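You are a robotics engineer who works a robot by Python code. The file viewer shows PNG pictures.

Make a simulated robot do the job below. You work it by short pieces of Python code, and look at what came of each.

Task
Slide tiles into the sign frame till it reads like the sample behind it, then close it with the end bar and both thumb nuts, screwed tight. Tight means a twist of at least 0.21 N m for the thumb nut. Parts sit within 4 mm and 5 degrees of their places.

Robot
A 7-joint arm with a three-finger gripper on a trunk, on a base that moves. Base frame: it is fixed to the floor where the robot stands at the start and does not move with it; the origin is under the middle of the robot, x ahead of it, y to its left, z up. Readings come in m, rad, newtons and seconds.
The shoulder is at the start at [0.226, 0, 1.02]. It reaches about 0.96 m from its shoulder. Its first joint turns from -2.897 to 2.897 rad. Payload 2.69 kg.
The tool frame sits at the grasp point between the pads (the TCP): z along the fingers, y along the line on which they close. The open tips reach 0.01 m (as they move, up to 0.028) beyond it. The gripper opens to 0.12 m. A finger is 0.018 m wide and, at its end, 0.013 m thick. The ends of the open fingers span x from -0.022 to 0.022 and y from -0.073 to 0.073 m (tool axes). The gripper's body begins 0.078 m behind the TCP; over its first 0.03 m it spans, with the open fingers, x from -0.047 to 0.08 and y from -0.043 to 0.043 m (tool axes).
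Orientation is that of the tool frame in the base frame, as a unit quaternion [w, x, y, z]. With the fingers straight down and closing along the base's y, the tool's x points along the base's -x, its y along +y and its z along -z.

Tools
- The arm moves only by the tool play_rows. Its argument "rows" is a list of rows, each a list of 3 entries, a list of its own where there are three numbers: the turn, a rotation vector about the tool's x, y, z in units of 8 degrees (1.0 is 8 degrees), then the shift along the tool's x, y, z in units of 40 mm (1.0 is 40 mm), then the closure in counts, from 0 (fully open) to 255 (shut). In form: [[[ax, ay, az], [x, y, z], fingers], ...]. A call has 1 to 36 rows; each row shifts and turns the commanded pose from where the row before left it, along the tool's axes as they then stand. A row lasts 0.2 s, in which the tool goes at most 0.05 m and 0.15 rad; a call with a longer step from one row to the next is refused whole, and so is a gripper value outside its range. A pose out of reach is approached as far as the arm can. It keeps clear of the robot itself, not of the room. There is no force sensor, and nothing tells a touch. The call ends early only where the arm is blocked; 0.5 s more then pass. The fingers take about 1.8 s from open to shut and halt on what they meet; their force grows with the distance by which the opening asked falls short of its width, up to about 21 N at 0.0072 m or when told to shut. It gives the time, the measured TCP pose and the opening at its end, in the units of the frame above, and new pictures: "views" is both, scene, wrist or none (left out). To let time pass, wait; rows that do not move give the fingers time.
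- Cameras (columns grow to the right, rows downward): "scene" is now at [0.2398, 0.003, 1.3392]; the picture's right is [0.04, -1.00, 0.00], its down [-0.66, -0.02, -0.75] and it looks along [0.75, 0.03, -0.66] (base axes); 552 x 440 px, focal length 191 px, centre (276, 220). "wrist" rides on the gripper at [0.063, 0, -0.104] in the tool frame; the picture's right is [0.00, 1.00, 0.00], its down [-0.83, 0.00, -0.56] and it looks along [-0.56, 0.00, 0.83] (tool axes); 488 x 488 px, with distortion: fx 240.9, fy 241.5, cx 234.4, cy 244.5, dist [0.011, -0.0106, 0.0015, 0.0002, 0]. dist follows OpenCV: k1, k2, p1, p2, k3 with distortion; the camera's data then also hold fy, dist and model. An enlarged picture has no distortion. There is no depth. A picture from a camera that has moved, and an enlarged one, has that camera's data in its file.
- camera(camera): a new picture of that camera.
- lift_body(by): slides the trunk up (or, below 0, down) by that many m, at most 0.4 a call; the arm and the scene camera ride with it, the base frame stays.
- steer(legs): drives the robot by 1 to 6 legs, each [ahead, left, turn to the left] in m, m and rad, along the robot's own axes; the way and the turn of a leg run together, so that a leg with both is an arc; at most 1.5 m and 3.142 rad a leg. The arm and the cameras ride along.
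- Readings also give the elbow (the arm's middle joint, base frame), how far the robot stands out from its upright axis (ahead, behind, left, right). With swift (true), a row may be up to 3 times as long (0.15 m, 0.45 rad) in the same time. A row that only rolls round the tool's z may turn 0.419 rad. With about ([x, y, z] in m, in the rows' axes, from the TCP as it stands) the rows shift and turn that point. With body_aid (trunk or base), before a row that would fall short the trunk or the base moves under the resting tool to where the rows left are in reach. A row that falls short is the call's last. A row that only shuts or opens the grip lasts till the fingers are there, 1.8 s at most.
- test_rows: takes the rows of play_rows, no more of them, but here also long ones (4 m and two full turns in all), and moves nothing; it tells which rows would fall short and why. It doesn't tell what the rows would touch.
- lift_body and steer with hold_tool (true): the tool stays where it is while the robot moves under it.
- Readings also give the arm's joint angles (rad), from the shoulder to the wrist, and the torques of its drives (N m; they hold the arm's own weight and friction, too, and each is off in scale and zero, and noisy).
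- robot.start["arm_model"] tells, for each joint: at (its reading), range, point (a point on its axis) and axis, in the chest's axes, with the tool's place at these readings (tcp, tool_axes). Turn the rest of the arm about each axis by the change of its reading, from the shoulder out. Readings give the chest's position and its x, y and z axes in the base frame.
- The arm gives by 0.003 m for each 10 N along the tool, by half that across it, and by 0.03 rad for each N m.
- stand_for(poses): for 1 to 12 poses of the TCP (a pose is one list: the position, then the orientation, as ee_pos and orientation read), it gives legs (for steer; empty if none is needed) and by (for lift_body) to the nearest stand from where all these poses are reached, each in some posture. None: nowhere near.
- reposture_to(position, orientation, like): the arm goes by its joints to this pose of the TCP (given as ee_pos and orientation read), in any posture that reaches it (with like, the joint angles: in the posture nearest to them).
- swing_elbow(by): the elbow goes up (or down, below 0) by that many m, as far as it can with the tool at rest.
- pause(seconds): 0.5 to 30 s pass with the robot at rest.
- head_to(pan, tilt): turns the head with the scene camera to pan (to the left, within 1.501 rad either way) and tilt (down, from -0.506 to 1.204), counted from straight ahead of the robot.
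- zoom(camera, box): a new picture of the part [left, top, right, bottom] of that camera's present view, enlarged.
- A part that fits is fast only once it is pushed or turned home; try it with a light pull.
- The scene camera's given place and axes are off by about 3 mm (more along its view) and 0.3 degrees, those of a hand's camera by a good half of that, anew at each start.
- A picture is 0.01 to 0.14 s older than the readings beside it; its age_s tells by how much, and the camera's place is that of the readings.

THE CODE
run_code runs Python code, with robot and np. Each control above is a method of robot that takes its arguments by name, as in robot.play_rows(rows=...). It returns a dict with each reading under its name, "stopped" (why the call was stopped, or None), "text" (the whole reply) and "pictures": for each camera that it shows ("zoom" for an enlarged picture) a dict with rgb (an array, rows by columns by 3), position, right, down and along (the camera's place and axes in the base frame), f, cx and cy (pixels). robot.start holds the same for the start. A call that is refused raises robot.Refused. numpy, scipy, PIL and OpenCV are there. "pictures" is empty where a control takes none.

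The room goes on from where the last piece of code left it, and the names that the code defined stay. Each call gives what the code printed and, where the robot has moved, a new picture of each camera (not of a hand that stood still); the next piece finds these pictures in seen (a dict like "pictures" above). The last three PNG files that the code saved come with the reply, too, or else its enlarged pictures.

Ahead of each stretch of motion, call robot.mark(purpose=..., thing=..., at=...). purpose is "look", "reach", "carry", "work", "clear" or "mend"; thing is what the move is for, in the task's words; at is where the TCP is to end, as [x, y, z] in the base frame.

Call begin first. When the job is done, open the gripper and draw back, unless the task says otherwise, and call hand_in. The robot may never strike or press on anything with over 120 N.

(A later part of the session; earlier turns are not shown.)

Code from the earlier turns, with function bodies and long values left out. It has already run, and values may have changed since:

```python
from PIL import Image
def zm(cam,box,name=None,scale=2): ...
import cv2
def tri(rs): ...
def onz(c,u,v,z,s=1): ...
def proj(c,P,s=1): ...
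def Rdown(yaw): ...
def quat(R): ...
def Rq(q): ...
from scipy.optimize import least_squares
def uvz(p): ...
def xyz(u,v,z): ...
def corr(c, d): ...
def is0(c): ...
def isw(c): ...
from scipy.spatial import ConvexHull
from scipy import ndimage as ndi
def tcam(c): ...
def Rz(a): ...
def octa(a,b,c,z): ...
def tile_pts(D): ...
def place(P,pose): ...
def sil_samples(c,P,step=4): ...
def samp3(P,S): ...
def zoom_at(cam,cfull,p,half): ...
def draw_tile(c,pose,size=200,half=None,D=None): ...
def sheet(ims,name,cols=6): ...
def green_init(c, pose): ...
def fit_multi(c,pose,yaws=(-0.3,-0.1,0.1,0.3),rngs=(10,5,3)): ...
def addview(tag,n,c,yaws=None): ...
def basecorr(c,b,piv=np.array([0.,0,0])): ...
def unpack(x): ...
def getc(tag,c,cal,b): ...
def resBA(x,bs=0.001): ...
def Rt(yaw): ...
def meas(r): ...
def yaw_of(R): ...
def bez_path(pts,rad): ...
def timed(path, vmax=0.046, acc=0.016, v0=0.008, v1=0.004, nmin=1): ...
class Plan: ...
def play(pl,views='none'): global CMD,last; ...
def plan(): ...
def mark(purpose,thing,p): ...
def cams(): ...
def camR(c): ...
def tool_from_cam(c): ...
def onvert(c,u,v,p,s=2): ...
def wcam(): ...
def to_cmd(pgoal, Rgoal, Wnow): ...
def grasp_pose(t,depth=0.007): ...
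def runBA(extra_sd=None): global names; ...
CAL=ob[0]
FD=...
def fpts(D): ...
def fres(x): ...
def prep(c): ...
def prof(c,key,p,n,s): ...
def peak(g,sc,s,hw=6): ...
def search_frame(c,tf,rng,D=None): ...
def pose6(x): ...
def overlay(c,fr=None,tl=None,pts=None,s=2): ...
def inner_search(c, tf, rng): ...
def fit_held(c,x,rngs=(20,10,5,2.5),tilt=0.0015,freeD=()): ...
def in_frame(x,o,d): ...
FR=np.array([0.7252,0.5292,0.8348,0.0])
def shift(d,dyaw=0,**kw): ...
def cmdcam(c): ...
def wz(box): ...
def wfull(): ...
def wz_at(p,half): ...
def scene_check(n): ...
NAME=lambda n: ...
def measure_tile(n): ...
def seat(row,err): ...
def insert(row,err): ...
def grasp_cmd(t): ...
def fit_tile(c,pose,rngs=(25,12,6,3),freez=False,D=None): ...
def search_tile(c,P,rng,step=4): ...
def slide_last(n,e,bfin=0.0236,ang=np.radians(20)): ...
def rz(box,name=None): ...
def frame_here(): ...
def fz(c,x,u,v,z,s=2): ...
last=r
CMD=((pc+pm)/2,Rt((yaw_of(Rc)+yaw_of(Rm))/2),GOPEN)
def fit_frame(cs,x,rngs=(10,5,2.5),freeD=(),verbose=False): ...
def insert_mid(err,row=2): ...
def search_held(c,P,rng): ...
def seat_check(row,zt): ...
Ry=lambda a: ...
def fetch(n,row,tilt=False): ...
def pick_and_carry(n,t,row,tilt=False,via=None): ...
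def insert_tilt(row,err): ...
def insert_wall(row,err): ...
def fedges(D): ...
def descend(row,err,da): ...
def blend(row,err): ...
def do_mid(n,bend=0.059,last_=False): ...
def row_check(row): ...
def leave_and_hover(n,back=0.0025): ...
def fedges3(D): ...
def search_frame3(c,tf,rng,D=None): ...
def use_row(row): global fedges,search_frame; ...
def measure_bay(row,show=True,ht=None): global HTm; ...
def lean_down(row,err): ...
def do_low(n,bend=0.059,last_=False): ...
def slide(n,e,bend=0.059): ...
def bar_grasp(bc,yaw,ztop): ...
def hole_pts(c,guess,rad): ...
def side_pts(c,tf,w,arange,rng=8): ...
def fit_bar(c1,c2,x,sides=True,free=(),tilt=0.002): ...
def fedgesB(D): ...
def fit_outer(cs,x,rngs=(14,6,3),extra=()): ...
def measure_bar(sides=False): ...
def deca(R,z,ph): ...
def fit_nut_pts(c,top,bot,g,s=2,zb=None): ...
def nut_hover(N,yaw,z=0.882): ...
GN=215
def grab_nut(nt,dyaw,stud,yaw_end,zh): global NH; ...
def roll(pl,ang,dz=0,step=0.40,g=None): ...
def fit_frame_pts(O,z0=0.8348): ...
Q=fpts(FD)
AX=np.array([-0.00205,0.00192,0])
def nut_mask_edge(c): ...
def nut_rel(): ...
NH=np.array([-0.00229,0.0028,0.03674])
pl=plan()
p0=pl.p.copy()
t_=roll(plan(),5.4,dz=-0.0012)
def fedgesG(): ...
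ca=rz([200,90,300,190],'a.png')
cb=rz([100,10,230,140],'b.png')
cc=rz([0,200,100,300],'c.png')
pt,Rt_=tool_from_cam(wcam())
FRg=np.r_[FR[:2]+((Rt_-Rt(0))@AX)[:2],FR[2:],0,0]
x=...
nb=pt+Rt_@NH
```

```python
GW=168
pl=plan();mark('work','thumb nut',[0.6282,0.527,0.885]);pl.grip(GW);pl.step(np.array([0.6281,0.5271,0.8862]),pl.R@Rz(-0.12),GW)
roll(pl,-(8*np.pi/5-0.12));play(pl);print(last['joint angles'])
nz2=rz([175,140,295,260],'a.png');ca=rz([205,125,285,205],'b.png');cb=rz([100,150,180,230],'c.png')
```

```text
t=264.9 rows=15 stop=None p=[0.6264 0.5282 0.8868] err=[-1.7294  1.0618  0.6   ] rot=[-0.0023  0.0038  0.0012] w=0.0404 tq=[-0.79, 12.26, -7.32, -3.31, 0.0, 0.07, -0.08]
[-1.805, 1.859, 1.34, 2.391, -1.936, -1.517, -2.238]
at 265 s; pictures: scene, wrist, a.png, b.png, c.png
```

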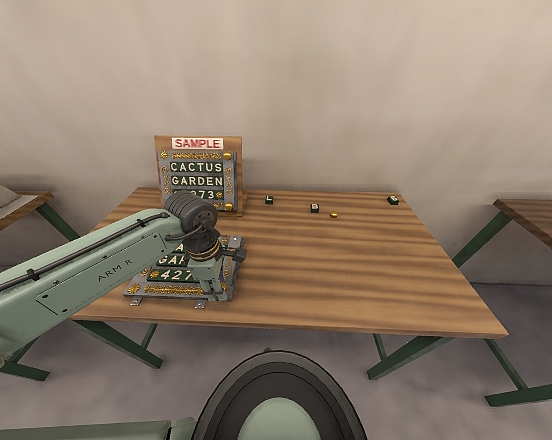

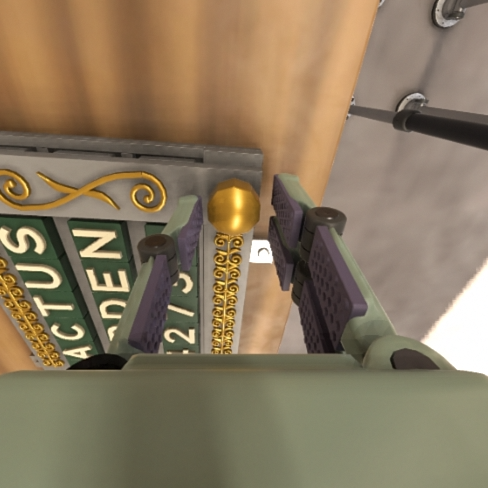

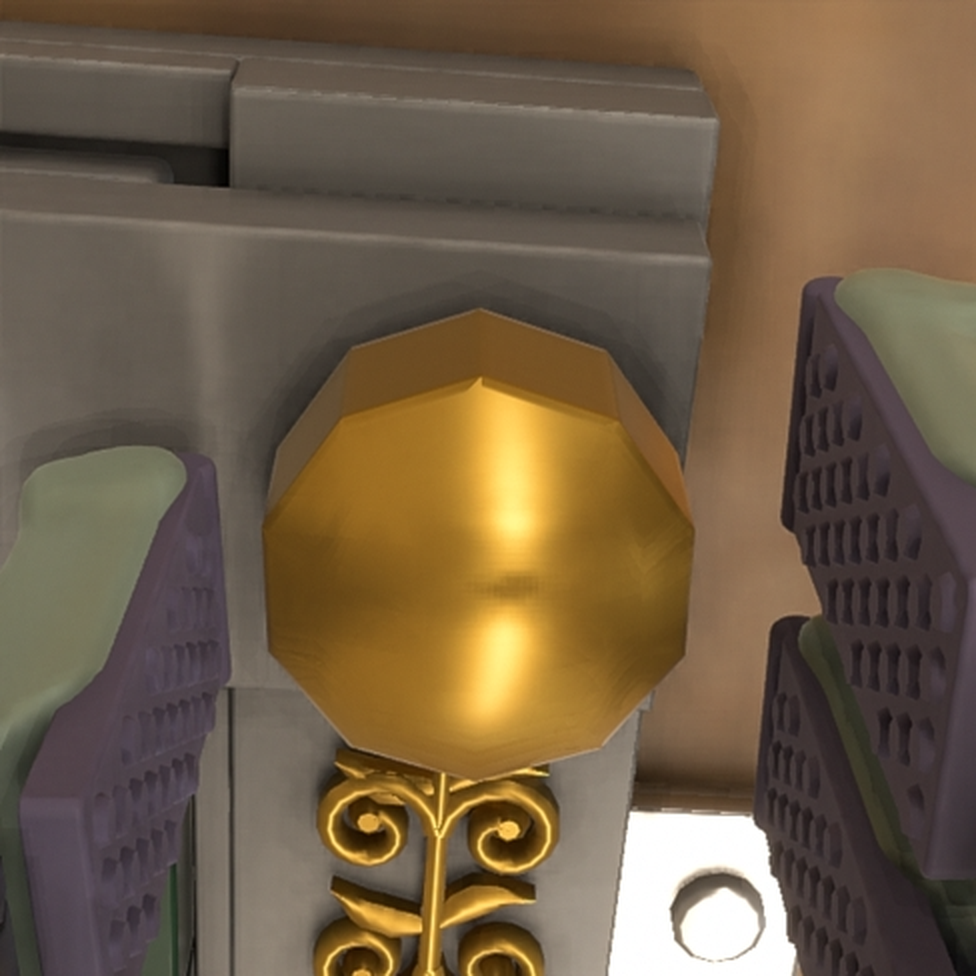

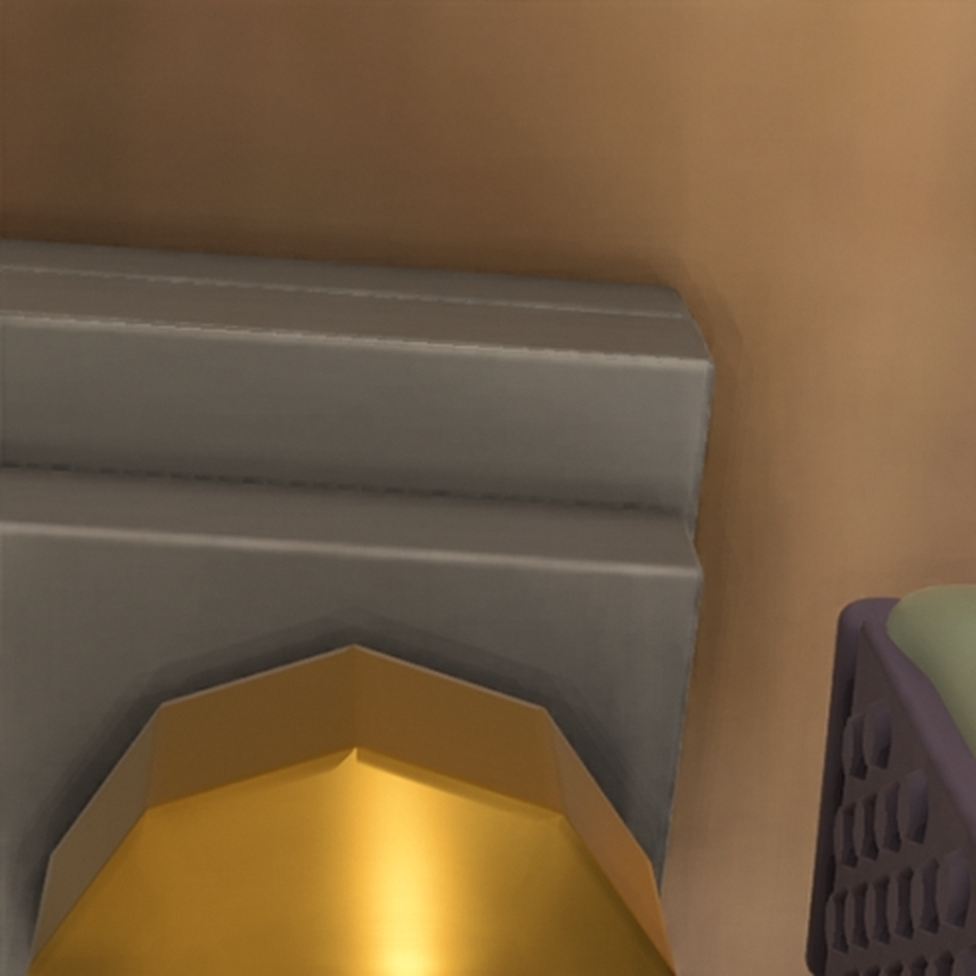

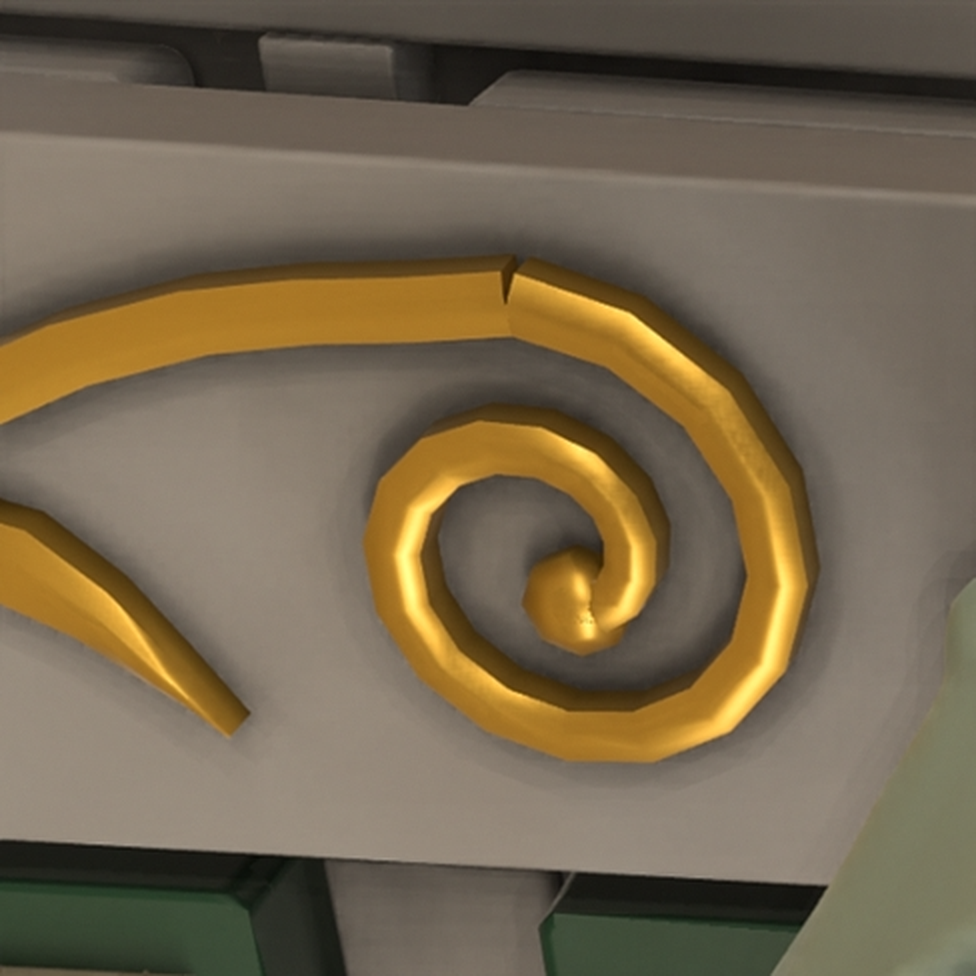

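```python
pt,Rt_=tool_from_cam(wcam());yw=yaw_of(Rt_)
x=fit_frame_pts([(nz2,Q['A'],(719,119),2),(nz2,Q['B'],(235,92),2),(nz2,(-FD['H'],FD['be'],-0.0173),(697,72),4),(cb,Q['r1n'],(393,45),8),(cb,Q['r1f'],(260,37),8)],0.8345)
tp_=[(480,379),(617,421),(694,528),(686,654),(601,748),(477,781),(352,745),(268,650),(263,526),(342,418)];bt_=[(479,309),(606,350),(679,455),(351,350),(276,451)]
p=pt+Rt_@NH;Nh=fit_nut_pts(nz2,tp_,bt_,[p[0],p[1],yw+np.pi/10,.016,p[2],.0135]);nb=np.array([Nh[0],Nh[1],Nh[4]])
print('in tool',Rt_.T@(nb-pt)*1000,'flat err',Nh[2]-yw-np.pi/10,'nut vs seat',(in_frame(x,nb,nb)[0]-[-FD['sa'],0,0.010])*1000,'tool',in_frame(x,pt,pt)[0]*1000)
print('bar corner',fz(nz2,x,710,260,0.010),'bar top from vertical edge',onvert(nz2,710,260,onz(nz2,701,221,x[2],2))-x[2])
```

```text
frame [ 0.7211  0.5308  0.8349  0.0006  0.     -0.0005] [ 0.2  1.3 -0.5 -1.8 -0.  -0.5  0.6  1.   0.3  0.9]
[0.6263 0.5308 1.9423 0.016  0.8493 0.0136] 0.928496382730121
in tool [-0.6659  0.3145 36.6616] flat err -0.007547917511182556 nut vs seat [0.3184 0.0741 4.4702] tool [-94.1881  -0.5538  51.1293]
bar corner [-110.8433  -19.2574   10.    ] bar top from vertical edge 0.009548816476885658
at 265 s; pictures: none, as the robot has not moved
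```

```python
pl=plan();p0=pl.p.copy();mark('work','thumb nut',[0.6281,0.5271,0.8835])
pl.step(p0+[0.0011,-0.0008,0],pl.R,GW);pl.grip(GN)
R0=pl.R.copy();p1=pl.p.copy();ang=4.9;n=13
for i in range(1,n+1):
    f=i/n;pl.step(p1+np.array([-0.0011,0.0008,0])*min(1,2*f)+[0,0,-0.0025*f],R0@Rz(ang*f),GN)
play(pl);print(last['joint angles'],tool_from_cam(wcam())[0])
nz2=rz([175,140,295,260],'a.png');s1_=corr(tcam(zm('scene',[196,258,252,303],'c.png',2)),CAL['s'])
```

```text
t=268.7 rows=15 stop=None p=[0.6275 0.5277 0.8845] err=[-0.563   0.5522  0.8   ] rot=[ 0.0037  0.0025 -0.0038] w=0.0306 tq=[-1.19, 11.95, -6.34, -1.12, -0.69, -0.76, -0.03]
[-1.733, 1.611, 1.26, 2.393, -1.827, -1.752, 2.585] [0.6291 0.5288 0.8837]
at 269 s; pictures: scene, wrist, a.png, c.png
```

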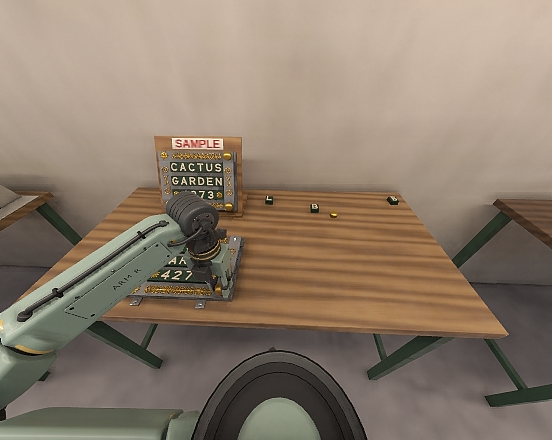

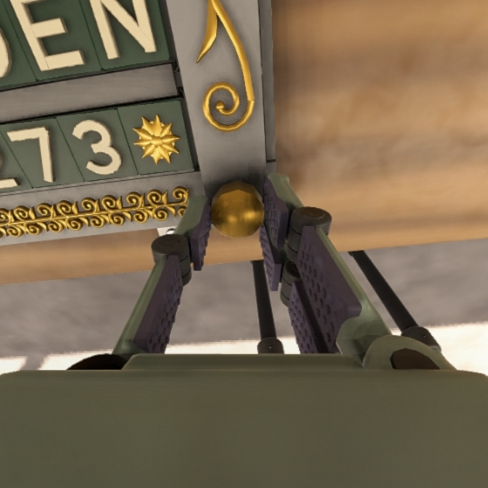

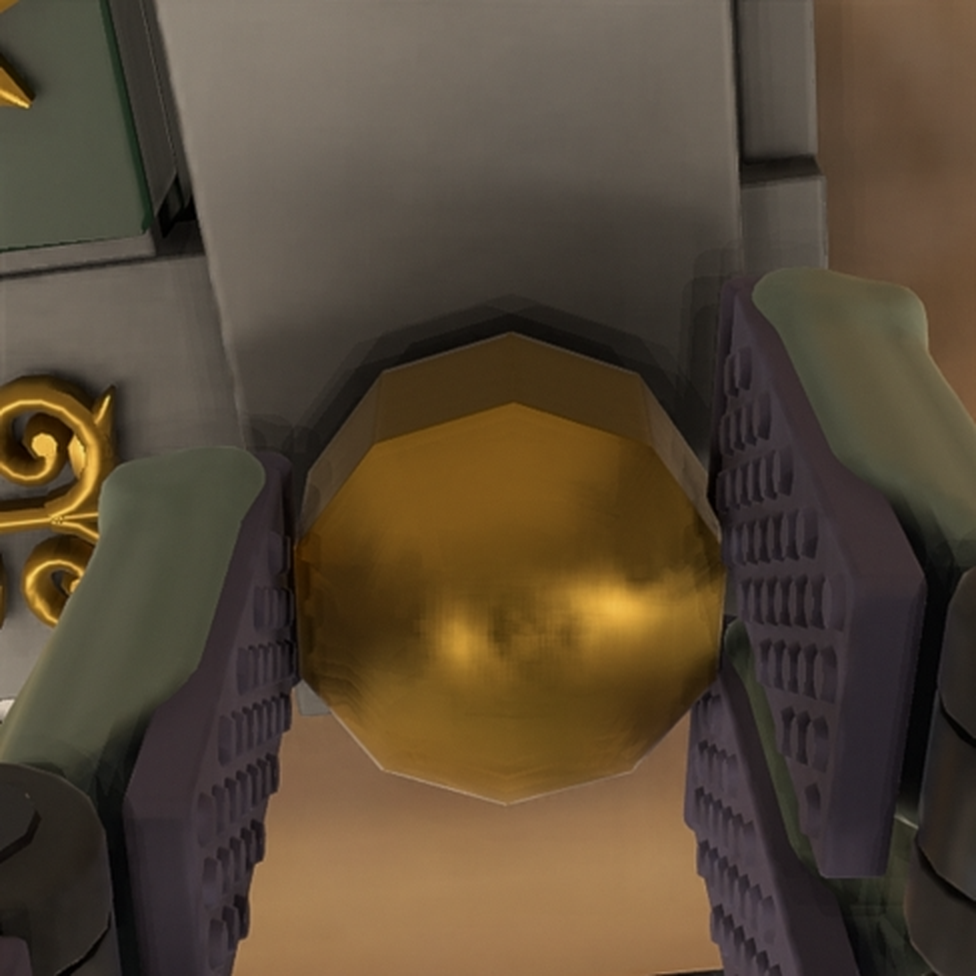

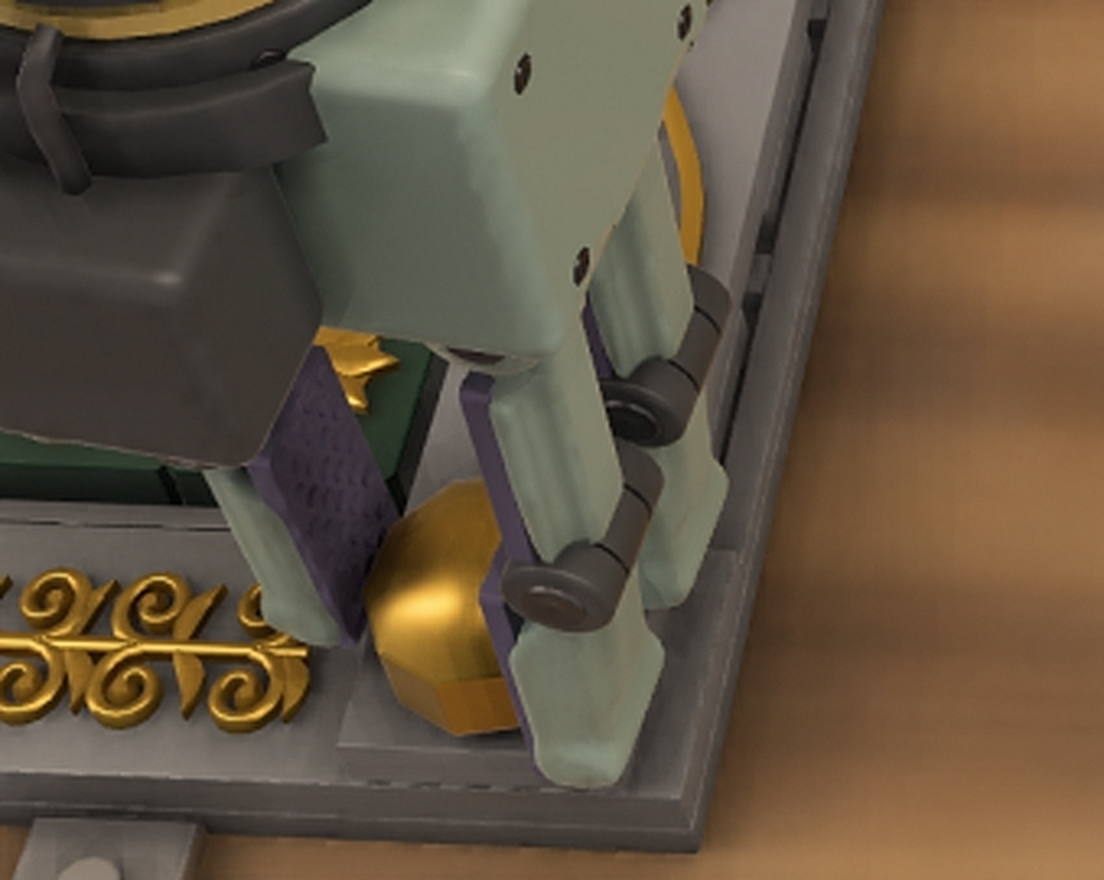

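```python
STR=8*np.pi/5
def wind_back(stud,z,ang=STR):
    pl=plan();pl.grip(GW);R0=pl.R.copy();p0=pl.p.copy();pe=np.array([stud[0],stud[1],z])+BIAS;n=13
    fr=np.r_[0.4,np.ones(n-2),0.7];fr=np.cumsum(fr)/fr.sum()
    while ang*np.diff(np.r_[0,fr]).max()>0.418: n+=1;fr=np.r_[0.4,np.ones(n-2),0.7];fr=np.cumsum(fr)/fr.sum()
    for f in fr: pl.step(p0+(pe-p0)*f,R0@Rz(-ang*f),GW)
    play(pl)
def stroke(stud,ang,feed,close=True,fix=None,step=0.415):
    pl=plan()
    if close:
        if fix is not None and np.linalg.norm(fix)>0.0007: pl.step(pl.p+fix*0.75,pl.R,GW)
        pl.grip(GN)
    R0=pl.R.copy();p0=pl.p.copy();d=np.array([stud[0]-p0[0],stud[1]-p0[1],0])*(1 if close else 0);n=max(1,int(np.ceil(ang/step)))
    for i in range(1,n+1): f=i/n;pl.step(p0+d*min(1,f*ang/2.4)+[0,0,-feed*f],R0@Rz(ang*f),GN)
    return play(pl)
def fit_nut(c,g,rngs=(16,8,4,2)):
    prep(c);y=np.array(g,float)
    def V(y): return np.r_[deca(0.016,y[2]+0.0136,y[3]),deca(0.016,y[2],y[3])]+[y[0],y[1],0]
    for rng in rngs:
        uv=proj(c,V(y));idx=ConvexHull(uv).vertices;S=[]
        for i,j in zip(idx,np.roll(idx,-1)):
            L=np.linalg.norm(uv[j]-uv[i]);n=np.array([uv[j,1]-uv[i,1],uv[i,0]-uv[j,0]])/L;n*=np.sign(n@(uv[i]-uv.mean(0)))
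            if L>30: S+=[(i,j,t,*n) for t in np.linspace(.15,.85,12)]
        S=np.array(S);p=proj(c,samp3(V(y),S));n=S[:,3:5];s=np.arange(-rng-4,rng+4.01,.25)
        R=prof(c,'_R',p,n,s);B=prof(c,'_B',p,n,s);F=(B+3)/(R+3);gd=ndi.gaussian_filter1d(np.gradient(F,axis=1),1.5,axis=1)
        sc=gd*((np.roll(F,12,1)<0.42)&(np.roll(F,-12,1)>0.47));sc[:,:16]=0;sc[:,-16:]=0;d,v=peak(gd,sc,s,8);ok=v>0.005;S=S[ok];q=(p+n*d[:,None])[ok]
        raw=lambda y:((proj(c,samp3(V(y),S))-q)*S[:,3:5]).sum(1);w_=1
        for it in range(4): y=least_squares(lambda y:raw(y)*w_,y,method='lm',x_scale=[1e-3]*3+[.05]).x;w_=1/np.sqrt(1+(raw(y)/max(rng/3,.6))**2)
    im=overlay(c,None,None,q,1);u=proj(c,V(y))
    for a in(0,10): cv2.polylines(im,[np.round(u[a:a+10]*16).astype(np.int32)],True,(0,200,255),1,cv2.LINE_AA,4)
    return y,len(S),float(np.median(np.abs(raw(y)))),im
def look_nut(zt=0.0365,phs=(0,)):
    W=wcam();pt,Rt_=tool_from_cam(W);yw=yaw_of(Rt_);c=rz([175,140,295,260]);p=pt+Rt_@(AX+[0,0,zt])
    y,n,e,im=min((fit_nut(c,[p[0],p[1],p[2],yw+np.pi/10+d]) for d in phs),key=lambda o:o[2]/o[1]);t=Rt_.T@(y[:3]-pt);fe=(y[3]-yw-np.pi/10+np.pi/10)%(np.pi/5)-np.pi/10
    zz=(pt[2]+meas(last)[0][2])/2
    print('nut in tool',t*1000,'flat err',round(fe,3),n,round(e,2),'gap by readings',round((zz-t[2]-0.8446)*1000,2),'by cmd',round((CMD[0][2]-t[2]-0.8446)*1000,2));Image.fromarray(im).save('n.png')
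    return Rt_@np.r_[(t-AX)[:2],0],t,fe,c,pt,Rt_
fix,t,fe,c,pt,Rt_=look_nut()
BIAS=np.array([0.0011,-0.0008,0]);ST=np.array([0.6281,0.5273])
mark('work','thumb nut',[*ST,0.883]);wind_back(ST,0.8846)
fix,t,fe,nz2,pt,Rt_=look_nut();Image.fromarray(nz2['rgb']).resize((976,976),Image.LANCZOS).save('a.png')
```

```text
nut in tool [-2.6211  2.7274 36.8715] flat err -0.008 104 0.16 gap by readings 2.65 by cmd 2.23
t=272.2 rows=14 stop=None p=[0.6279 0.5277 0.8847] err=[-1.2541  1.2051  0.1   ] rot=[-0.0006  0.0072 -0.0001] w=0.0406 tq=[-1.26, 11.46, -7.86, -3.22, -0.19, 0.09, -0.02]
nut in tool [-1.9213  2.2537 36.3366] flat err -0.016 109 0.19 gap by readings 4.17 by cmd 3.66
at 272 s; pictures: scene, wrist, n.png, a.png
```

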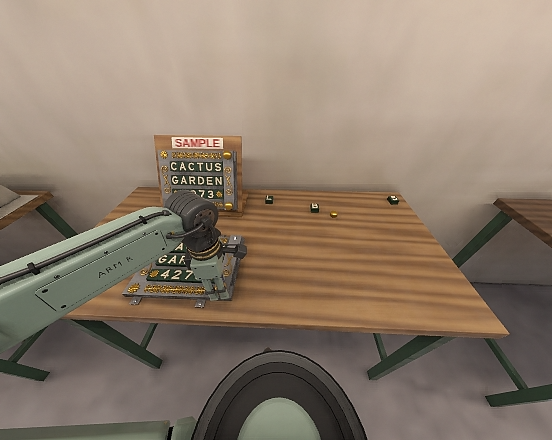

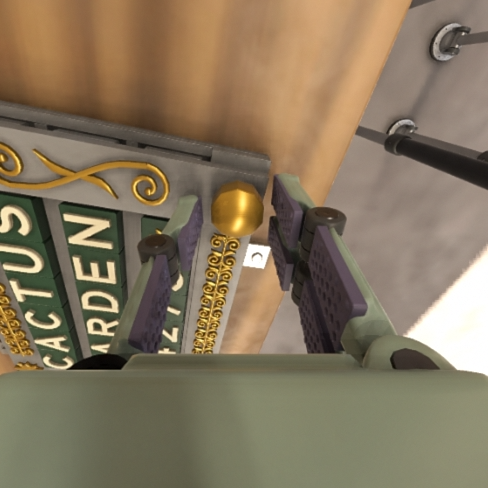

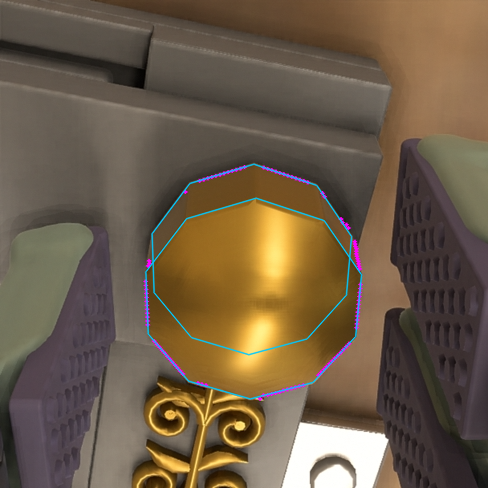

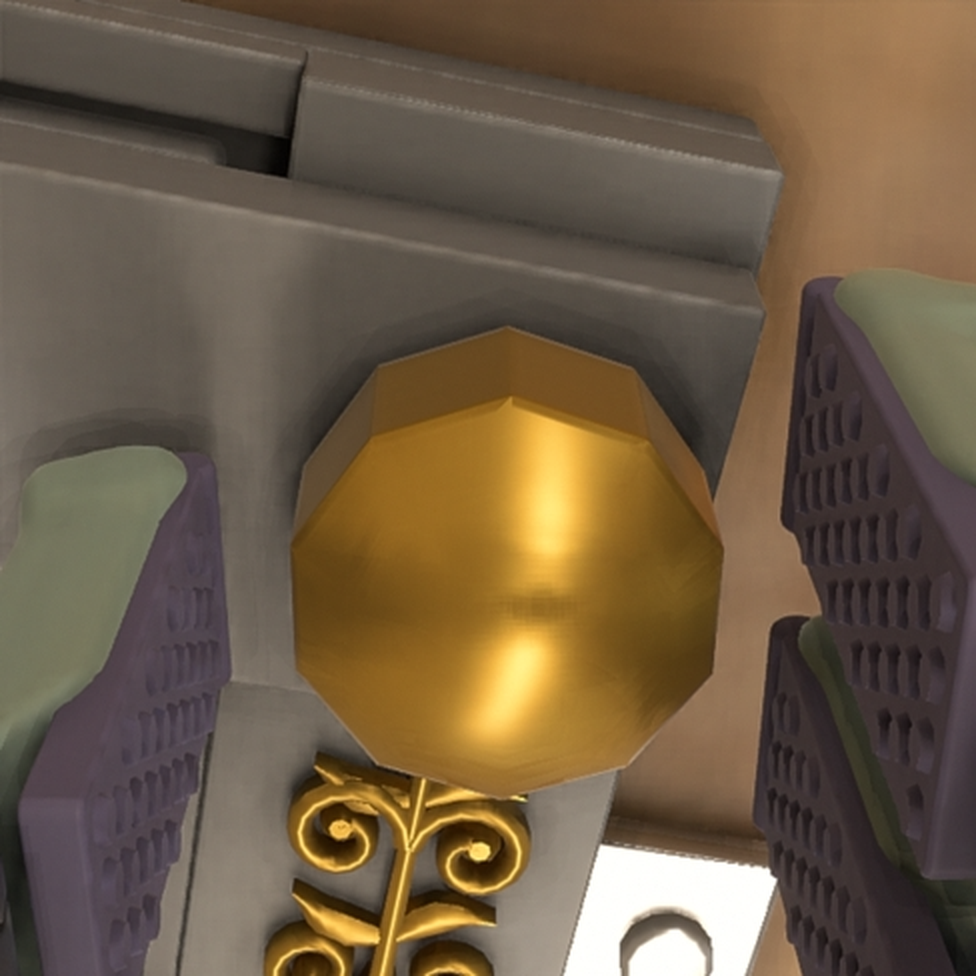

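```python
def gap_from(c,pts,t,pt,Rt_):
    x=fit_frame_pts([(c,Q['A'],pts[0],2),(c,Q['B'],pts[1],2),(c,(-FD['H'],FD['be'],-0.0173),pts[2],4)],0.8345);nb=pt+Rt_@t
    rel=in_frame(x,nb,nb)[0]-[-FD['sa'],0,0.010]
    o,d=in_frame(x,c['position'],nb-c['position']);k=((np.array([-FD['sa'],0])-o[:2])@d[:2])/(d[:2]@d[:2])
    print('nut vs seat',rel*1000,'gap if centred on the stud',(o[2]+k*d[2]-0.010)*1000)
gap_from(nz2,[(783,175),(302,82),(757,122)],t,pt,Rt_)
stroke(ST,STR,0.0012,fix=fix);fix,t,fe,c,pt,Rt_=look_nut()
```

```text
frame [0.7215 0.5308 0.8366 0.0075 0.0001 0.0009] [-0.1  0.2  0.4  0.  -0.6 -0.7]
nut vs seat [0.2552 0.3296 2.4859] gap if centred on the stud 3.058068425025937
t=275.9 rows=14 stop=None p=[0.6274 0.5276 0.884 ] err=[-0.6561  0.3157  0.6   ] rot=[ 0.0017  0.0022 -0.0058] w=0.031 tq=[-1.99, 12.63, -7.4, -0.99, -0.58, -0.92, -0.07]
nut in tool [-2.563   2.7263 37.3541] flat err -0.009 103 0.21 gap by readings 2.24 by cmd 1.45
at 276 s; pictures: scene, wrist, n.png
```

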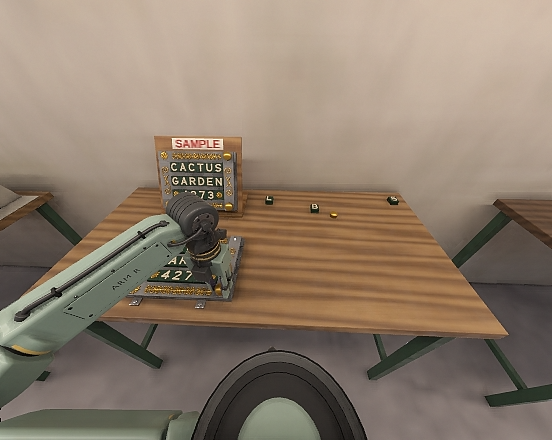

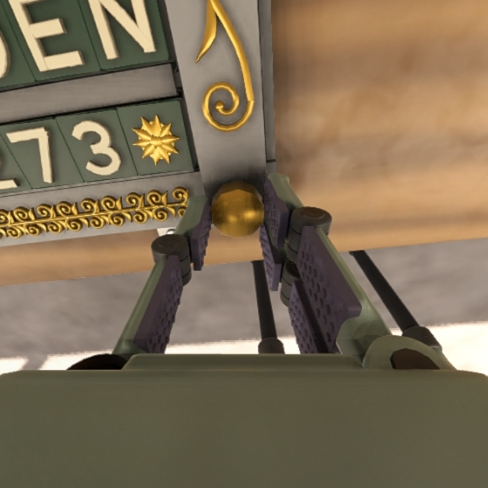

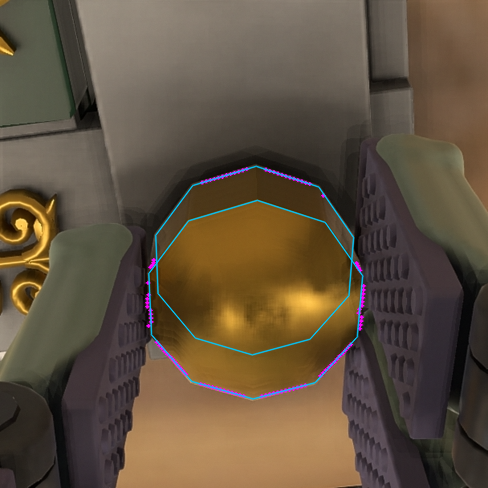

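```python
wind_back(ST,0.8832)
fix,t,fe,nz2,pt,Rt_=look_nut();Image.fromarray(nz2['rgb']).resize((976,976),Image.LANCZOS).save('a.png')
```

```text
t=279.5 rows=14 stop=None p=[0.6273 0.5272 0.8844] err=[-1.926  0.727  1.2  ] rot=[0.0003 0.0089 0.0042] w=0.0412 tq=[-0.91, 11.88, -7.57, -3.46, -0.19, 0.09, -0.06]
nut in tool [-1.9803  1.4765 36.8603] flat err -0.022 106 0.15 gap by readings 2.25 by cmd 1.74
at 279 s; pictures: scene, wrist, n.png, a.png
```

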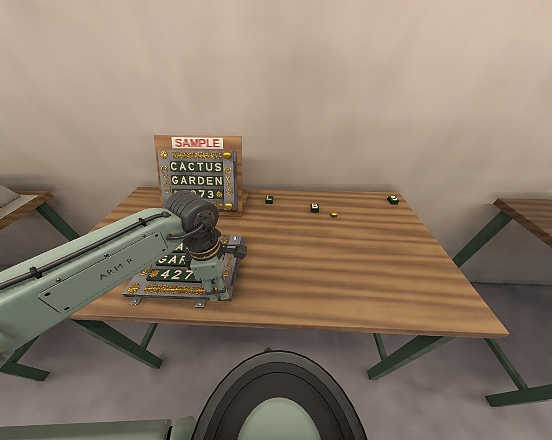

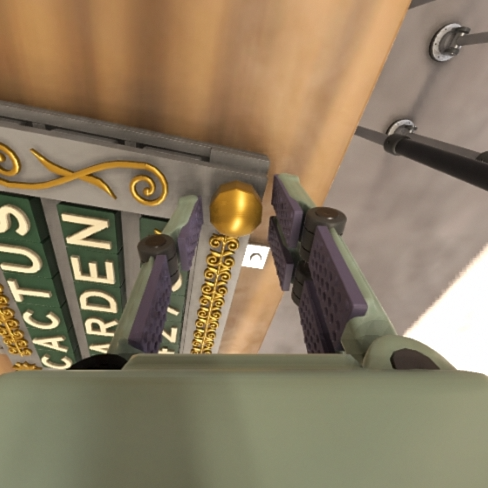

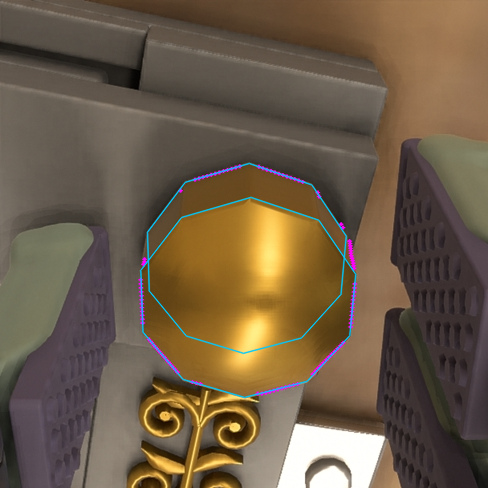

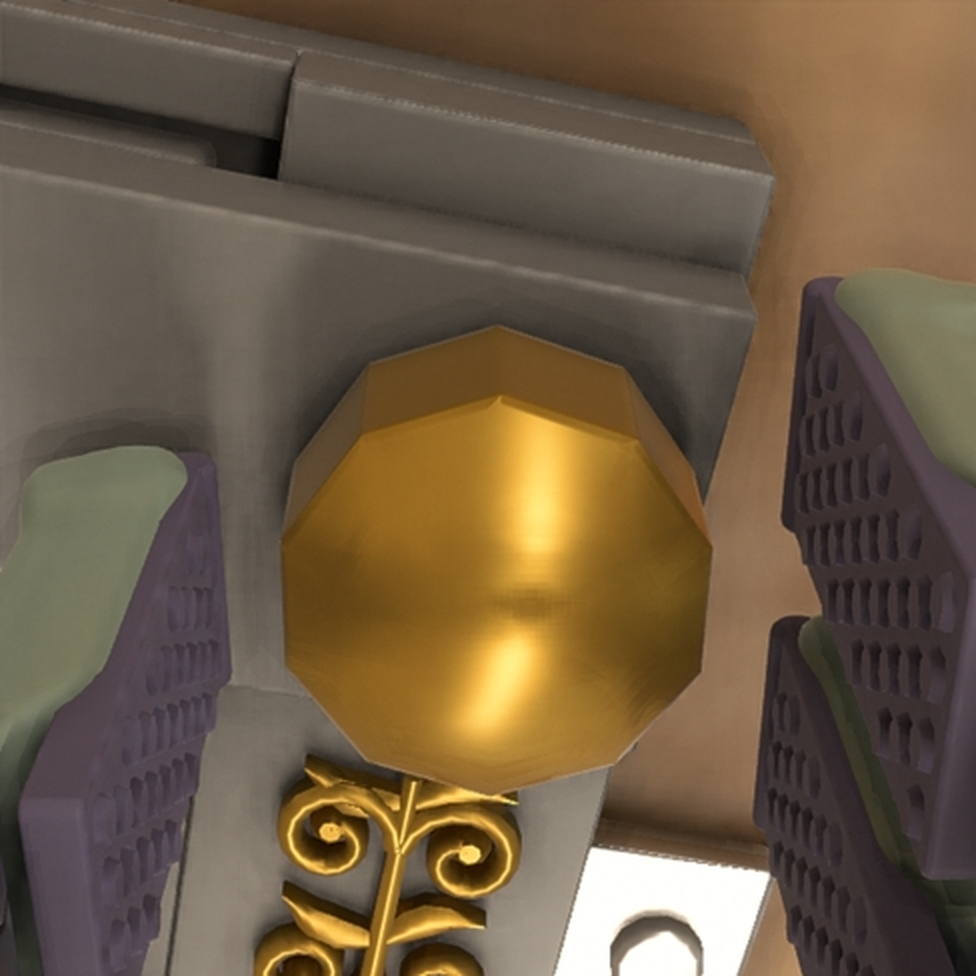

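```python
gap_from(nz2,[(775,178),(292,82),(747,124)],t,pt,Rt_)
stroke(ST,STR,0.0011,fix=fix);fix,t,fe,c,pt,Rt_=look_nut()
```

```text
frame [0.7212 0.5292 0.8351 0.0065 0.0003 0.0002] [-0.1  0.2  0.1  0.  -0.  -0.6]
nut vs seat [0.1325 0.4818 1.068 ] gap if centred on the stud 2.0281259688106155
t=283.1 rows=14 stop=None p=[0.6278 0.5286 0.8829] err=[-0.2963  1.316   0.8   ] rot=[ 0.0015  0.0042 -0.0019] w=0.0308 tq=[-1.81, 12.25, -6.48, -1.29, -0.39, -0.69, -0.03]
nut in tool [-2.508   2.6936 37.5639] flat err -0.01 106 0.25 gap by readings 0.58 by cmd -0.06
at 283 s; pictures: scene, wrist, n.png
```

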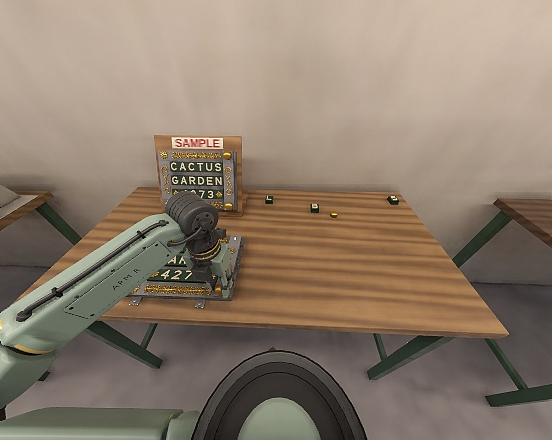

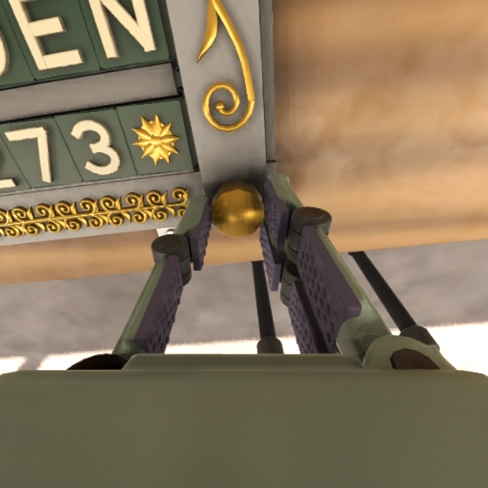

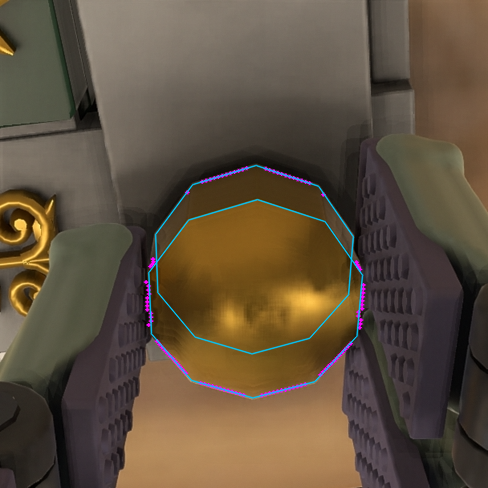

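```python
import inspect
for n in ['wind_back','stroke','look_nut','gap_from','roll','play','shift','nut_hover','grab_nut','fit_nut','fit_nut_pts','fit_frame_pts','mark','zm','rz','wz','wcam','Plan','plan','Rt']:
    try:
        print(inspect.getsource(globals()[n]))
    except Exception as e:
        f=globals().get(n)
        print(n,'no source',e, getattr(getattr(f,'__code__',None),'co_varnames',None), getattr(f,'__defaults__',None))
print(CMD)
print(last['text'])
r=robot.camera(camera='wrist')
from PIL import Image
Image.fromarray(r['pictures']['wrist']['rgb']).resize((976,976),Image.LANCZOS).save('w.png')
r=robot.camera(camera='scene')
Image.fromarray(r['pictures']['scene']['rgb']).resize((1104,880),Image.LANCZOS).save('s.png')
```

```text
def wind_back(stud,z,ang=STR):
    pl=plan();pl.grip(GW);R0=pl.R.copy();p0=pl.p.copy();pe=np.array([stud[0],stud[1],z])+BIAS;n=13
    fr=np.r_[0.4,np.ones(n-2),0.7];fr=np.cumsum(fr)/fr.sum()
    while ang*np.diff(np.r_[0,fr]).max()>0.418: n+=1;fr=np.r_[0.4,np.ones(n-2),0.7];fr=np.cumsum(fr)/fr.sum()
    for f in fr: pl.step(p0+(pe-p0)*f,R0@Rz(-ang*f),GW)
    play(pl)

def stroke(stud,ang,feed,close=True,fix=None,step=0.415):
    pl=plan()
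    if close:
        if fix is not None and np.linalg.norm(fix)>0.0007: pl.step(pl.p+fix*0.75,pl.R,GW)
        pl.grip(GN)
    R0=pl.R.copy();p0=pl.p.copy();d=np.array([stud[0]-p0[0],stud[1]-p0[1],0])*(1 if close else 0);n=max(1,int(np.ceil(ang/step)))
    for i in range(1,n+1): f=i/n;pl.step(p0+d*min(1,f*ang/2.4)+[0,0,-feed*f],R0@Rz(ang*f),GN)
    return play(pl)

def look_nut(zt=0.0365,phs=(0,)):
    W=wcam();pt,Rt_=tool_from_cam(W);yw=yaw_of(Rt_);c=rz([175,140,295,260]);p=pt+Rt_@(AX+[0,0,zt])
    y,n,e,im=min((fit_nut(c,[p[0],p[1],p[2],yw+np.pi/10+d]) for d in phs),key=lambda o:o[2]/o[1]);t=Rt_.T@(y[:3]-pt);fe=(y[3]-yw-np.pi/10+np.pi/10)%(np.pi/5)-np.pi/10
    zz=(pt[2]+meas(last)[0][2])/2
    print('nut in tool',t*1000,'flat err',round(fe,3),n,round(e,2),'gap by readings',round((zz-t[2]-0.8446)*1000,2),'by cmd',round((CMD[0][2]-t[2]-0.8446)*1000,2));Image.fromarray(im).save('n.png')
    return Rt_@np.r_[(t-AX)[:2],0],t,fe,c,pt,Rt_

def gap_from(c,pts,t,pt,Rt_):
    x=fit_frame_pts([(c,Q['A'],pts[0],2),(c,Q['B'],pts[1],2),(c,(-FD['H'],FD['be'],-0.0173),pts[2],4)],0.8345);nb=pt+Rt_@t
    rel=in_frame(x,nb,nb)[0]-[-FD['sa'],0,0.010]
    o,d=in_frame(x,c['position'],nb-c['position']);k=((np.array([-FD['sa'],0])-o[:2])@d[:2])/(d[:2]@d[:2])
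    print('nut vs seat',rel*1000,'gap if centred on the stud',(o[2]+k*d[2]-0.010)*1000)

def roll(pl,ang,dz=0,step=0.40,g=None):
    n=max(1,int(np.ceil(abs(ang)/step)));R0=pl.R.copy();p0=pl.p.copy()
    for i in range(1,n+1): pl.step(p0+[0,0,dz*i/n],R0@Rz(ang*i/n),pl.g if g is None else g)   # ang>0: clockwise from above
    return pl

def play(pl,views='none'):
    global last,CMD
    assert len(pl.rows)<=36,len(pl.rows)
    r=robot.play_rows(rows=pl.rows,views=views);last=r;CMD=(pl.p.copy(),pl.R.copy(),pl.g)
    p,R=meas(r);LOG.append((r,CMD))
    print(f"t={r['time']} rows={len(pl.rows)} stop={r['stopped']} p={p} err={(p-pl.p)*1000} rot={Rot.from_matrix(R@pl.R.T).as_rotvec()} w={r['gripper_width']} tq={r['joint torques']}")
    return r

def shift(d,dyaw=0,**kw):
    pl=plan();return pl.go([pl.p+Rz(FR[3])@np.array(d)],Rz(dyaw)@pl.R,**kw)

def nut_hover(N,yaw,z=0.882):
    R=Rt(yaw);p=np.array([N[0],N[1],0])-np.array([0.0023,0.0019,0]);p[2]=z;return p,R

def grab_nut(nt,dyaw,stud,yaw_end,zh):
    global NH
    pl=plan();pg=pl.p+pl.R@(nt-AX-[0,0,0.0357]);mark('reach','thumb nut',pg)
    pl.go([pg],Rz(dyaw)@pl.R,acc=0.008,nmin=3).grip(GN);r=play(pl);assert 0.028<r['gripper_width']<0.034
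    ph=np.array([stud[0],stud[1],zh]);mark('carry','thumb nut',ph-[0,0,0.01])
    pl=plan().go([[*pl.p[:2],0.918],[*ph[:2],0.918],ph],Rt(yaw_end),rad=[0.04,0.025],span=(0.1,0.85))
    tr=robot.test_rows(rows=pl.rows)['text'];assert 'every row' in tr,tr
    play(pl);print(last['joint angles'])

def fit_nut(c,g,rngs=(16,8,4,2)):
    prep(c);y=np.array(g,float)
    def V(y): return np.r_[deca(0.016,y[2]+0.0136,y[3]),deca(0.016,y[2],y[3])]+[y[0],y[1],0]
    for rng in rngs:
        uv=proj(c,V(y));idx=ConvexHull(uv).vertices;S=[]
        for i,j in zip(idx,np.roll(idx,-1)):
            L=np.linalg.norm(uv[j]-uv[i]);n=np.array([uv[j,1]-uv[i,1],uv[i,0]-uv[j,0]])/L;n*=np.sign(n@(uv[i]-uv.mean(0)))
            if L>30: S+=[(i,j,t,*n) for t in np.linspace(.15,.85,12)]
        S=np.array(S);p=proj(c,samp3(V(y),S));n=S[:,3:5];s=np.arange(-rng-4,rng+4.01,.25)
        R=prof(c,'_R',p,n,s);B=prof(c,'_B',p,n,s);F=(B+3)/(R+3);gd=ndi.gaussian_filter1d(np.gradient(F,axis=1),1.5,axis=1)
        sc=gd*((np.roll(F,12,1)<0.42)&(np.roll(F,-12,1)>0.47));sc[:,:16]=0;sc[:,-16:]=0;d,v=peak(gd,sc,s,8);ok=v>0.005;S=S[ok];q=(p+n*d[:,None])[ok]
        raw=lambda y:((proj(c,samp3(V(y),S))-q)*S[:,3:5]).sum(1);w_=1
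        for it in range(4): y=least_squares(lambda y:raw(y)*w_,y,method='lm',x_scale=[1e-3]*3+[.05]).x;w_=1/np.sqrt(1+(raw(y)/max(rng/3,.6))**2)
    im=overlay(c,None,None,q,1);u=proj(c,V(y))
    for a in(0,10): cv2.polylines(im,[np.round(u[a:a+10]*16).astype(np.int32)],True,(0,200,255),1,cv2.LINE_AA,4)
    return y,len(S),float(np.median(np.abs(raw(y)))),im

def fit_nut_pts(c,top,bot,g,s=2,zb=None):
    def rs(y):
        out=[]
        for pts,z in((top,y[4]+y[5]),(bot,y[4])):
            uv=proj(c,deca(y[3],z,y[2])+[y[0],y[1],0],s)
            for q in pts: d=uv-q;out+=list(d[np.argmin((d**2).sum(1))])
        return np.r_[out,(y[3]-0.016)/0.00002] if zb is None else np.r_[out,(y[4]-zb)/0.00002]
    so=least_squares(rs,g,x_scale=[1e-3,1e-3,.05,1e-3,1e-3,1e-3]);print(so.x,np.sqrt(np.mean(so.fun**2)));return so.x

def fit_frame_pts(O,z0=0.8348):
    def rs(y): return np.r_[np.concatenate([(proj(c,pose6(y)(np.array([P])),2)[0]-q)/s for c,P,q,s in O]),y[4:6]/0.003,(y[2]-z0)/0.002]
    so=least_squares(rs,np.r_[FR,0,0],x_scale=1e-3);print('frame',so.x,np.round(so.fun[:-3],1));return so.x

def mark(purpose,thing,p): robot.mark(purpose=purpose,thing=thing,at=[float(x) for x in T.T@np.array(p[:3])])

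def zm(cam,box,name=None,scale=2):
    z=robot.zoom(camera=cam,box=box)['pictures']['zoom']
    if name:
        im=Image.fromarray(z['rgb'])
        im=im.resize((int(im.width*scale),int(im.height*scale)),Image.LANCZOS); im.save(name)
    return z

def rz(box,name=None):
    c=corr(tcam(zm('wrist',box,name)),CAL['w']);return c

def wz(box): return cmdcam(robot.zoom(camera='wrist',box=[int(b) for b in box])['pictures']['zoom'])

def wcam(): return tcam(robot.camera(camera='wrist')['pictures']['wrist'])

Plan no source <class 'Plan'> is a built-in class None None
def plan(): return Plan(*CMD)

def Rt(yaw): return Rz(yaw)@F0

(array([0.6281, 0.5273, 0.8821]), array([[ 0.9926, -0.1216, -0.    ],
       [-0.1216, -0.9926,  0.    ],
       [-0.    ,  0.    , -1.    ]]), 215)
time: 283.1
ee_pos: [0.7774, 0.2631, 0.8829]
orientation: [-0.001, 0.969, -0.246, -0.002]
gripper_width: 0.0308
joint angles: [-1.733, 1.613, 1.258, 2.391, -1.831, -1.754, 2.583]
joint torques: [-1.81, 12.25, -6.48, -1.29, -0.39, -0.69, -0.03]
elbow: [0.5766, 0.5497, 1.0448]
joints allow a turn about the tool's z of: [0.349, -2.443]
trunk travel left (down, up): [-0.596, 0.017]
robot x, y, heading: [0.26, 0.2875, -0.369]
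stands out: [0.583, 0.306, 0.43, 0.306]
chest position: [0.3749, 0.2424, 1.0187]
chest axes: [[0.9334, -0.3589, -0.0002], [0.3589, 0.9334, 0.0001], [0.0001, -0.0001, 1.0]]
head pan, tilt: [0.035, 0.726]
at 283 s; pictures: w.png, s.png
```

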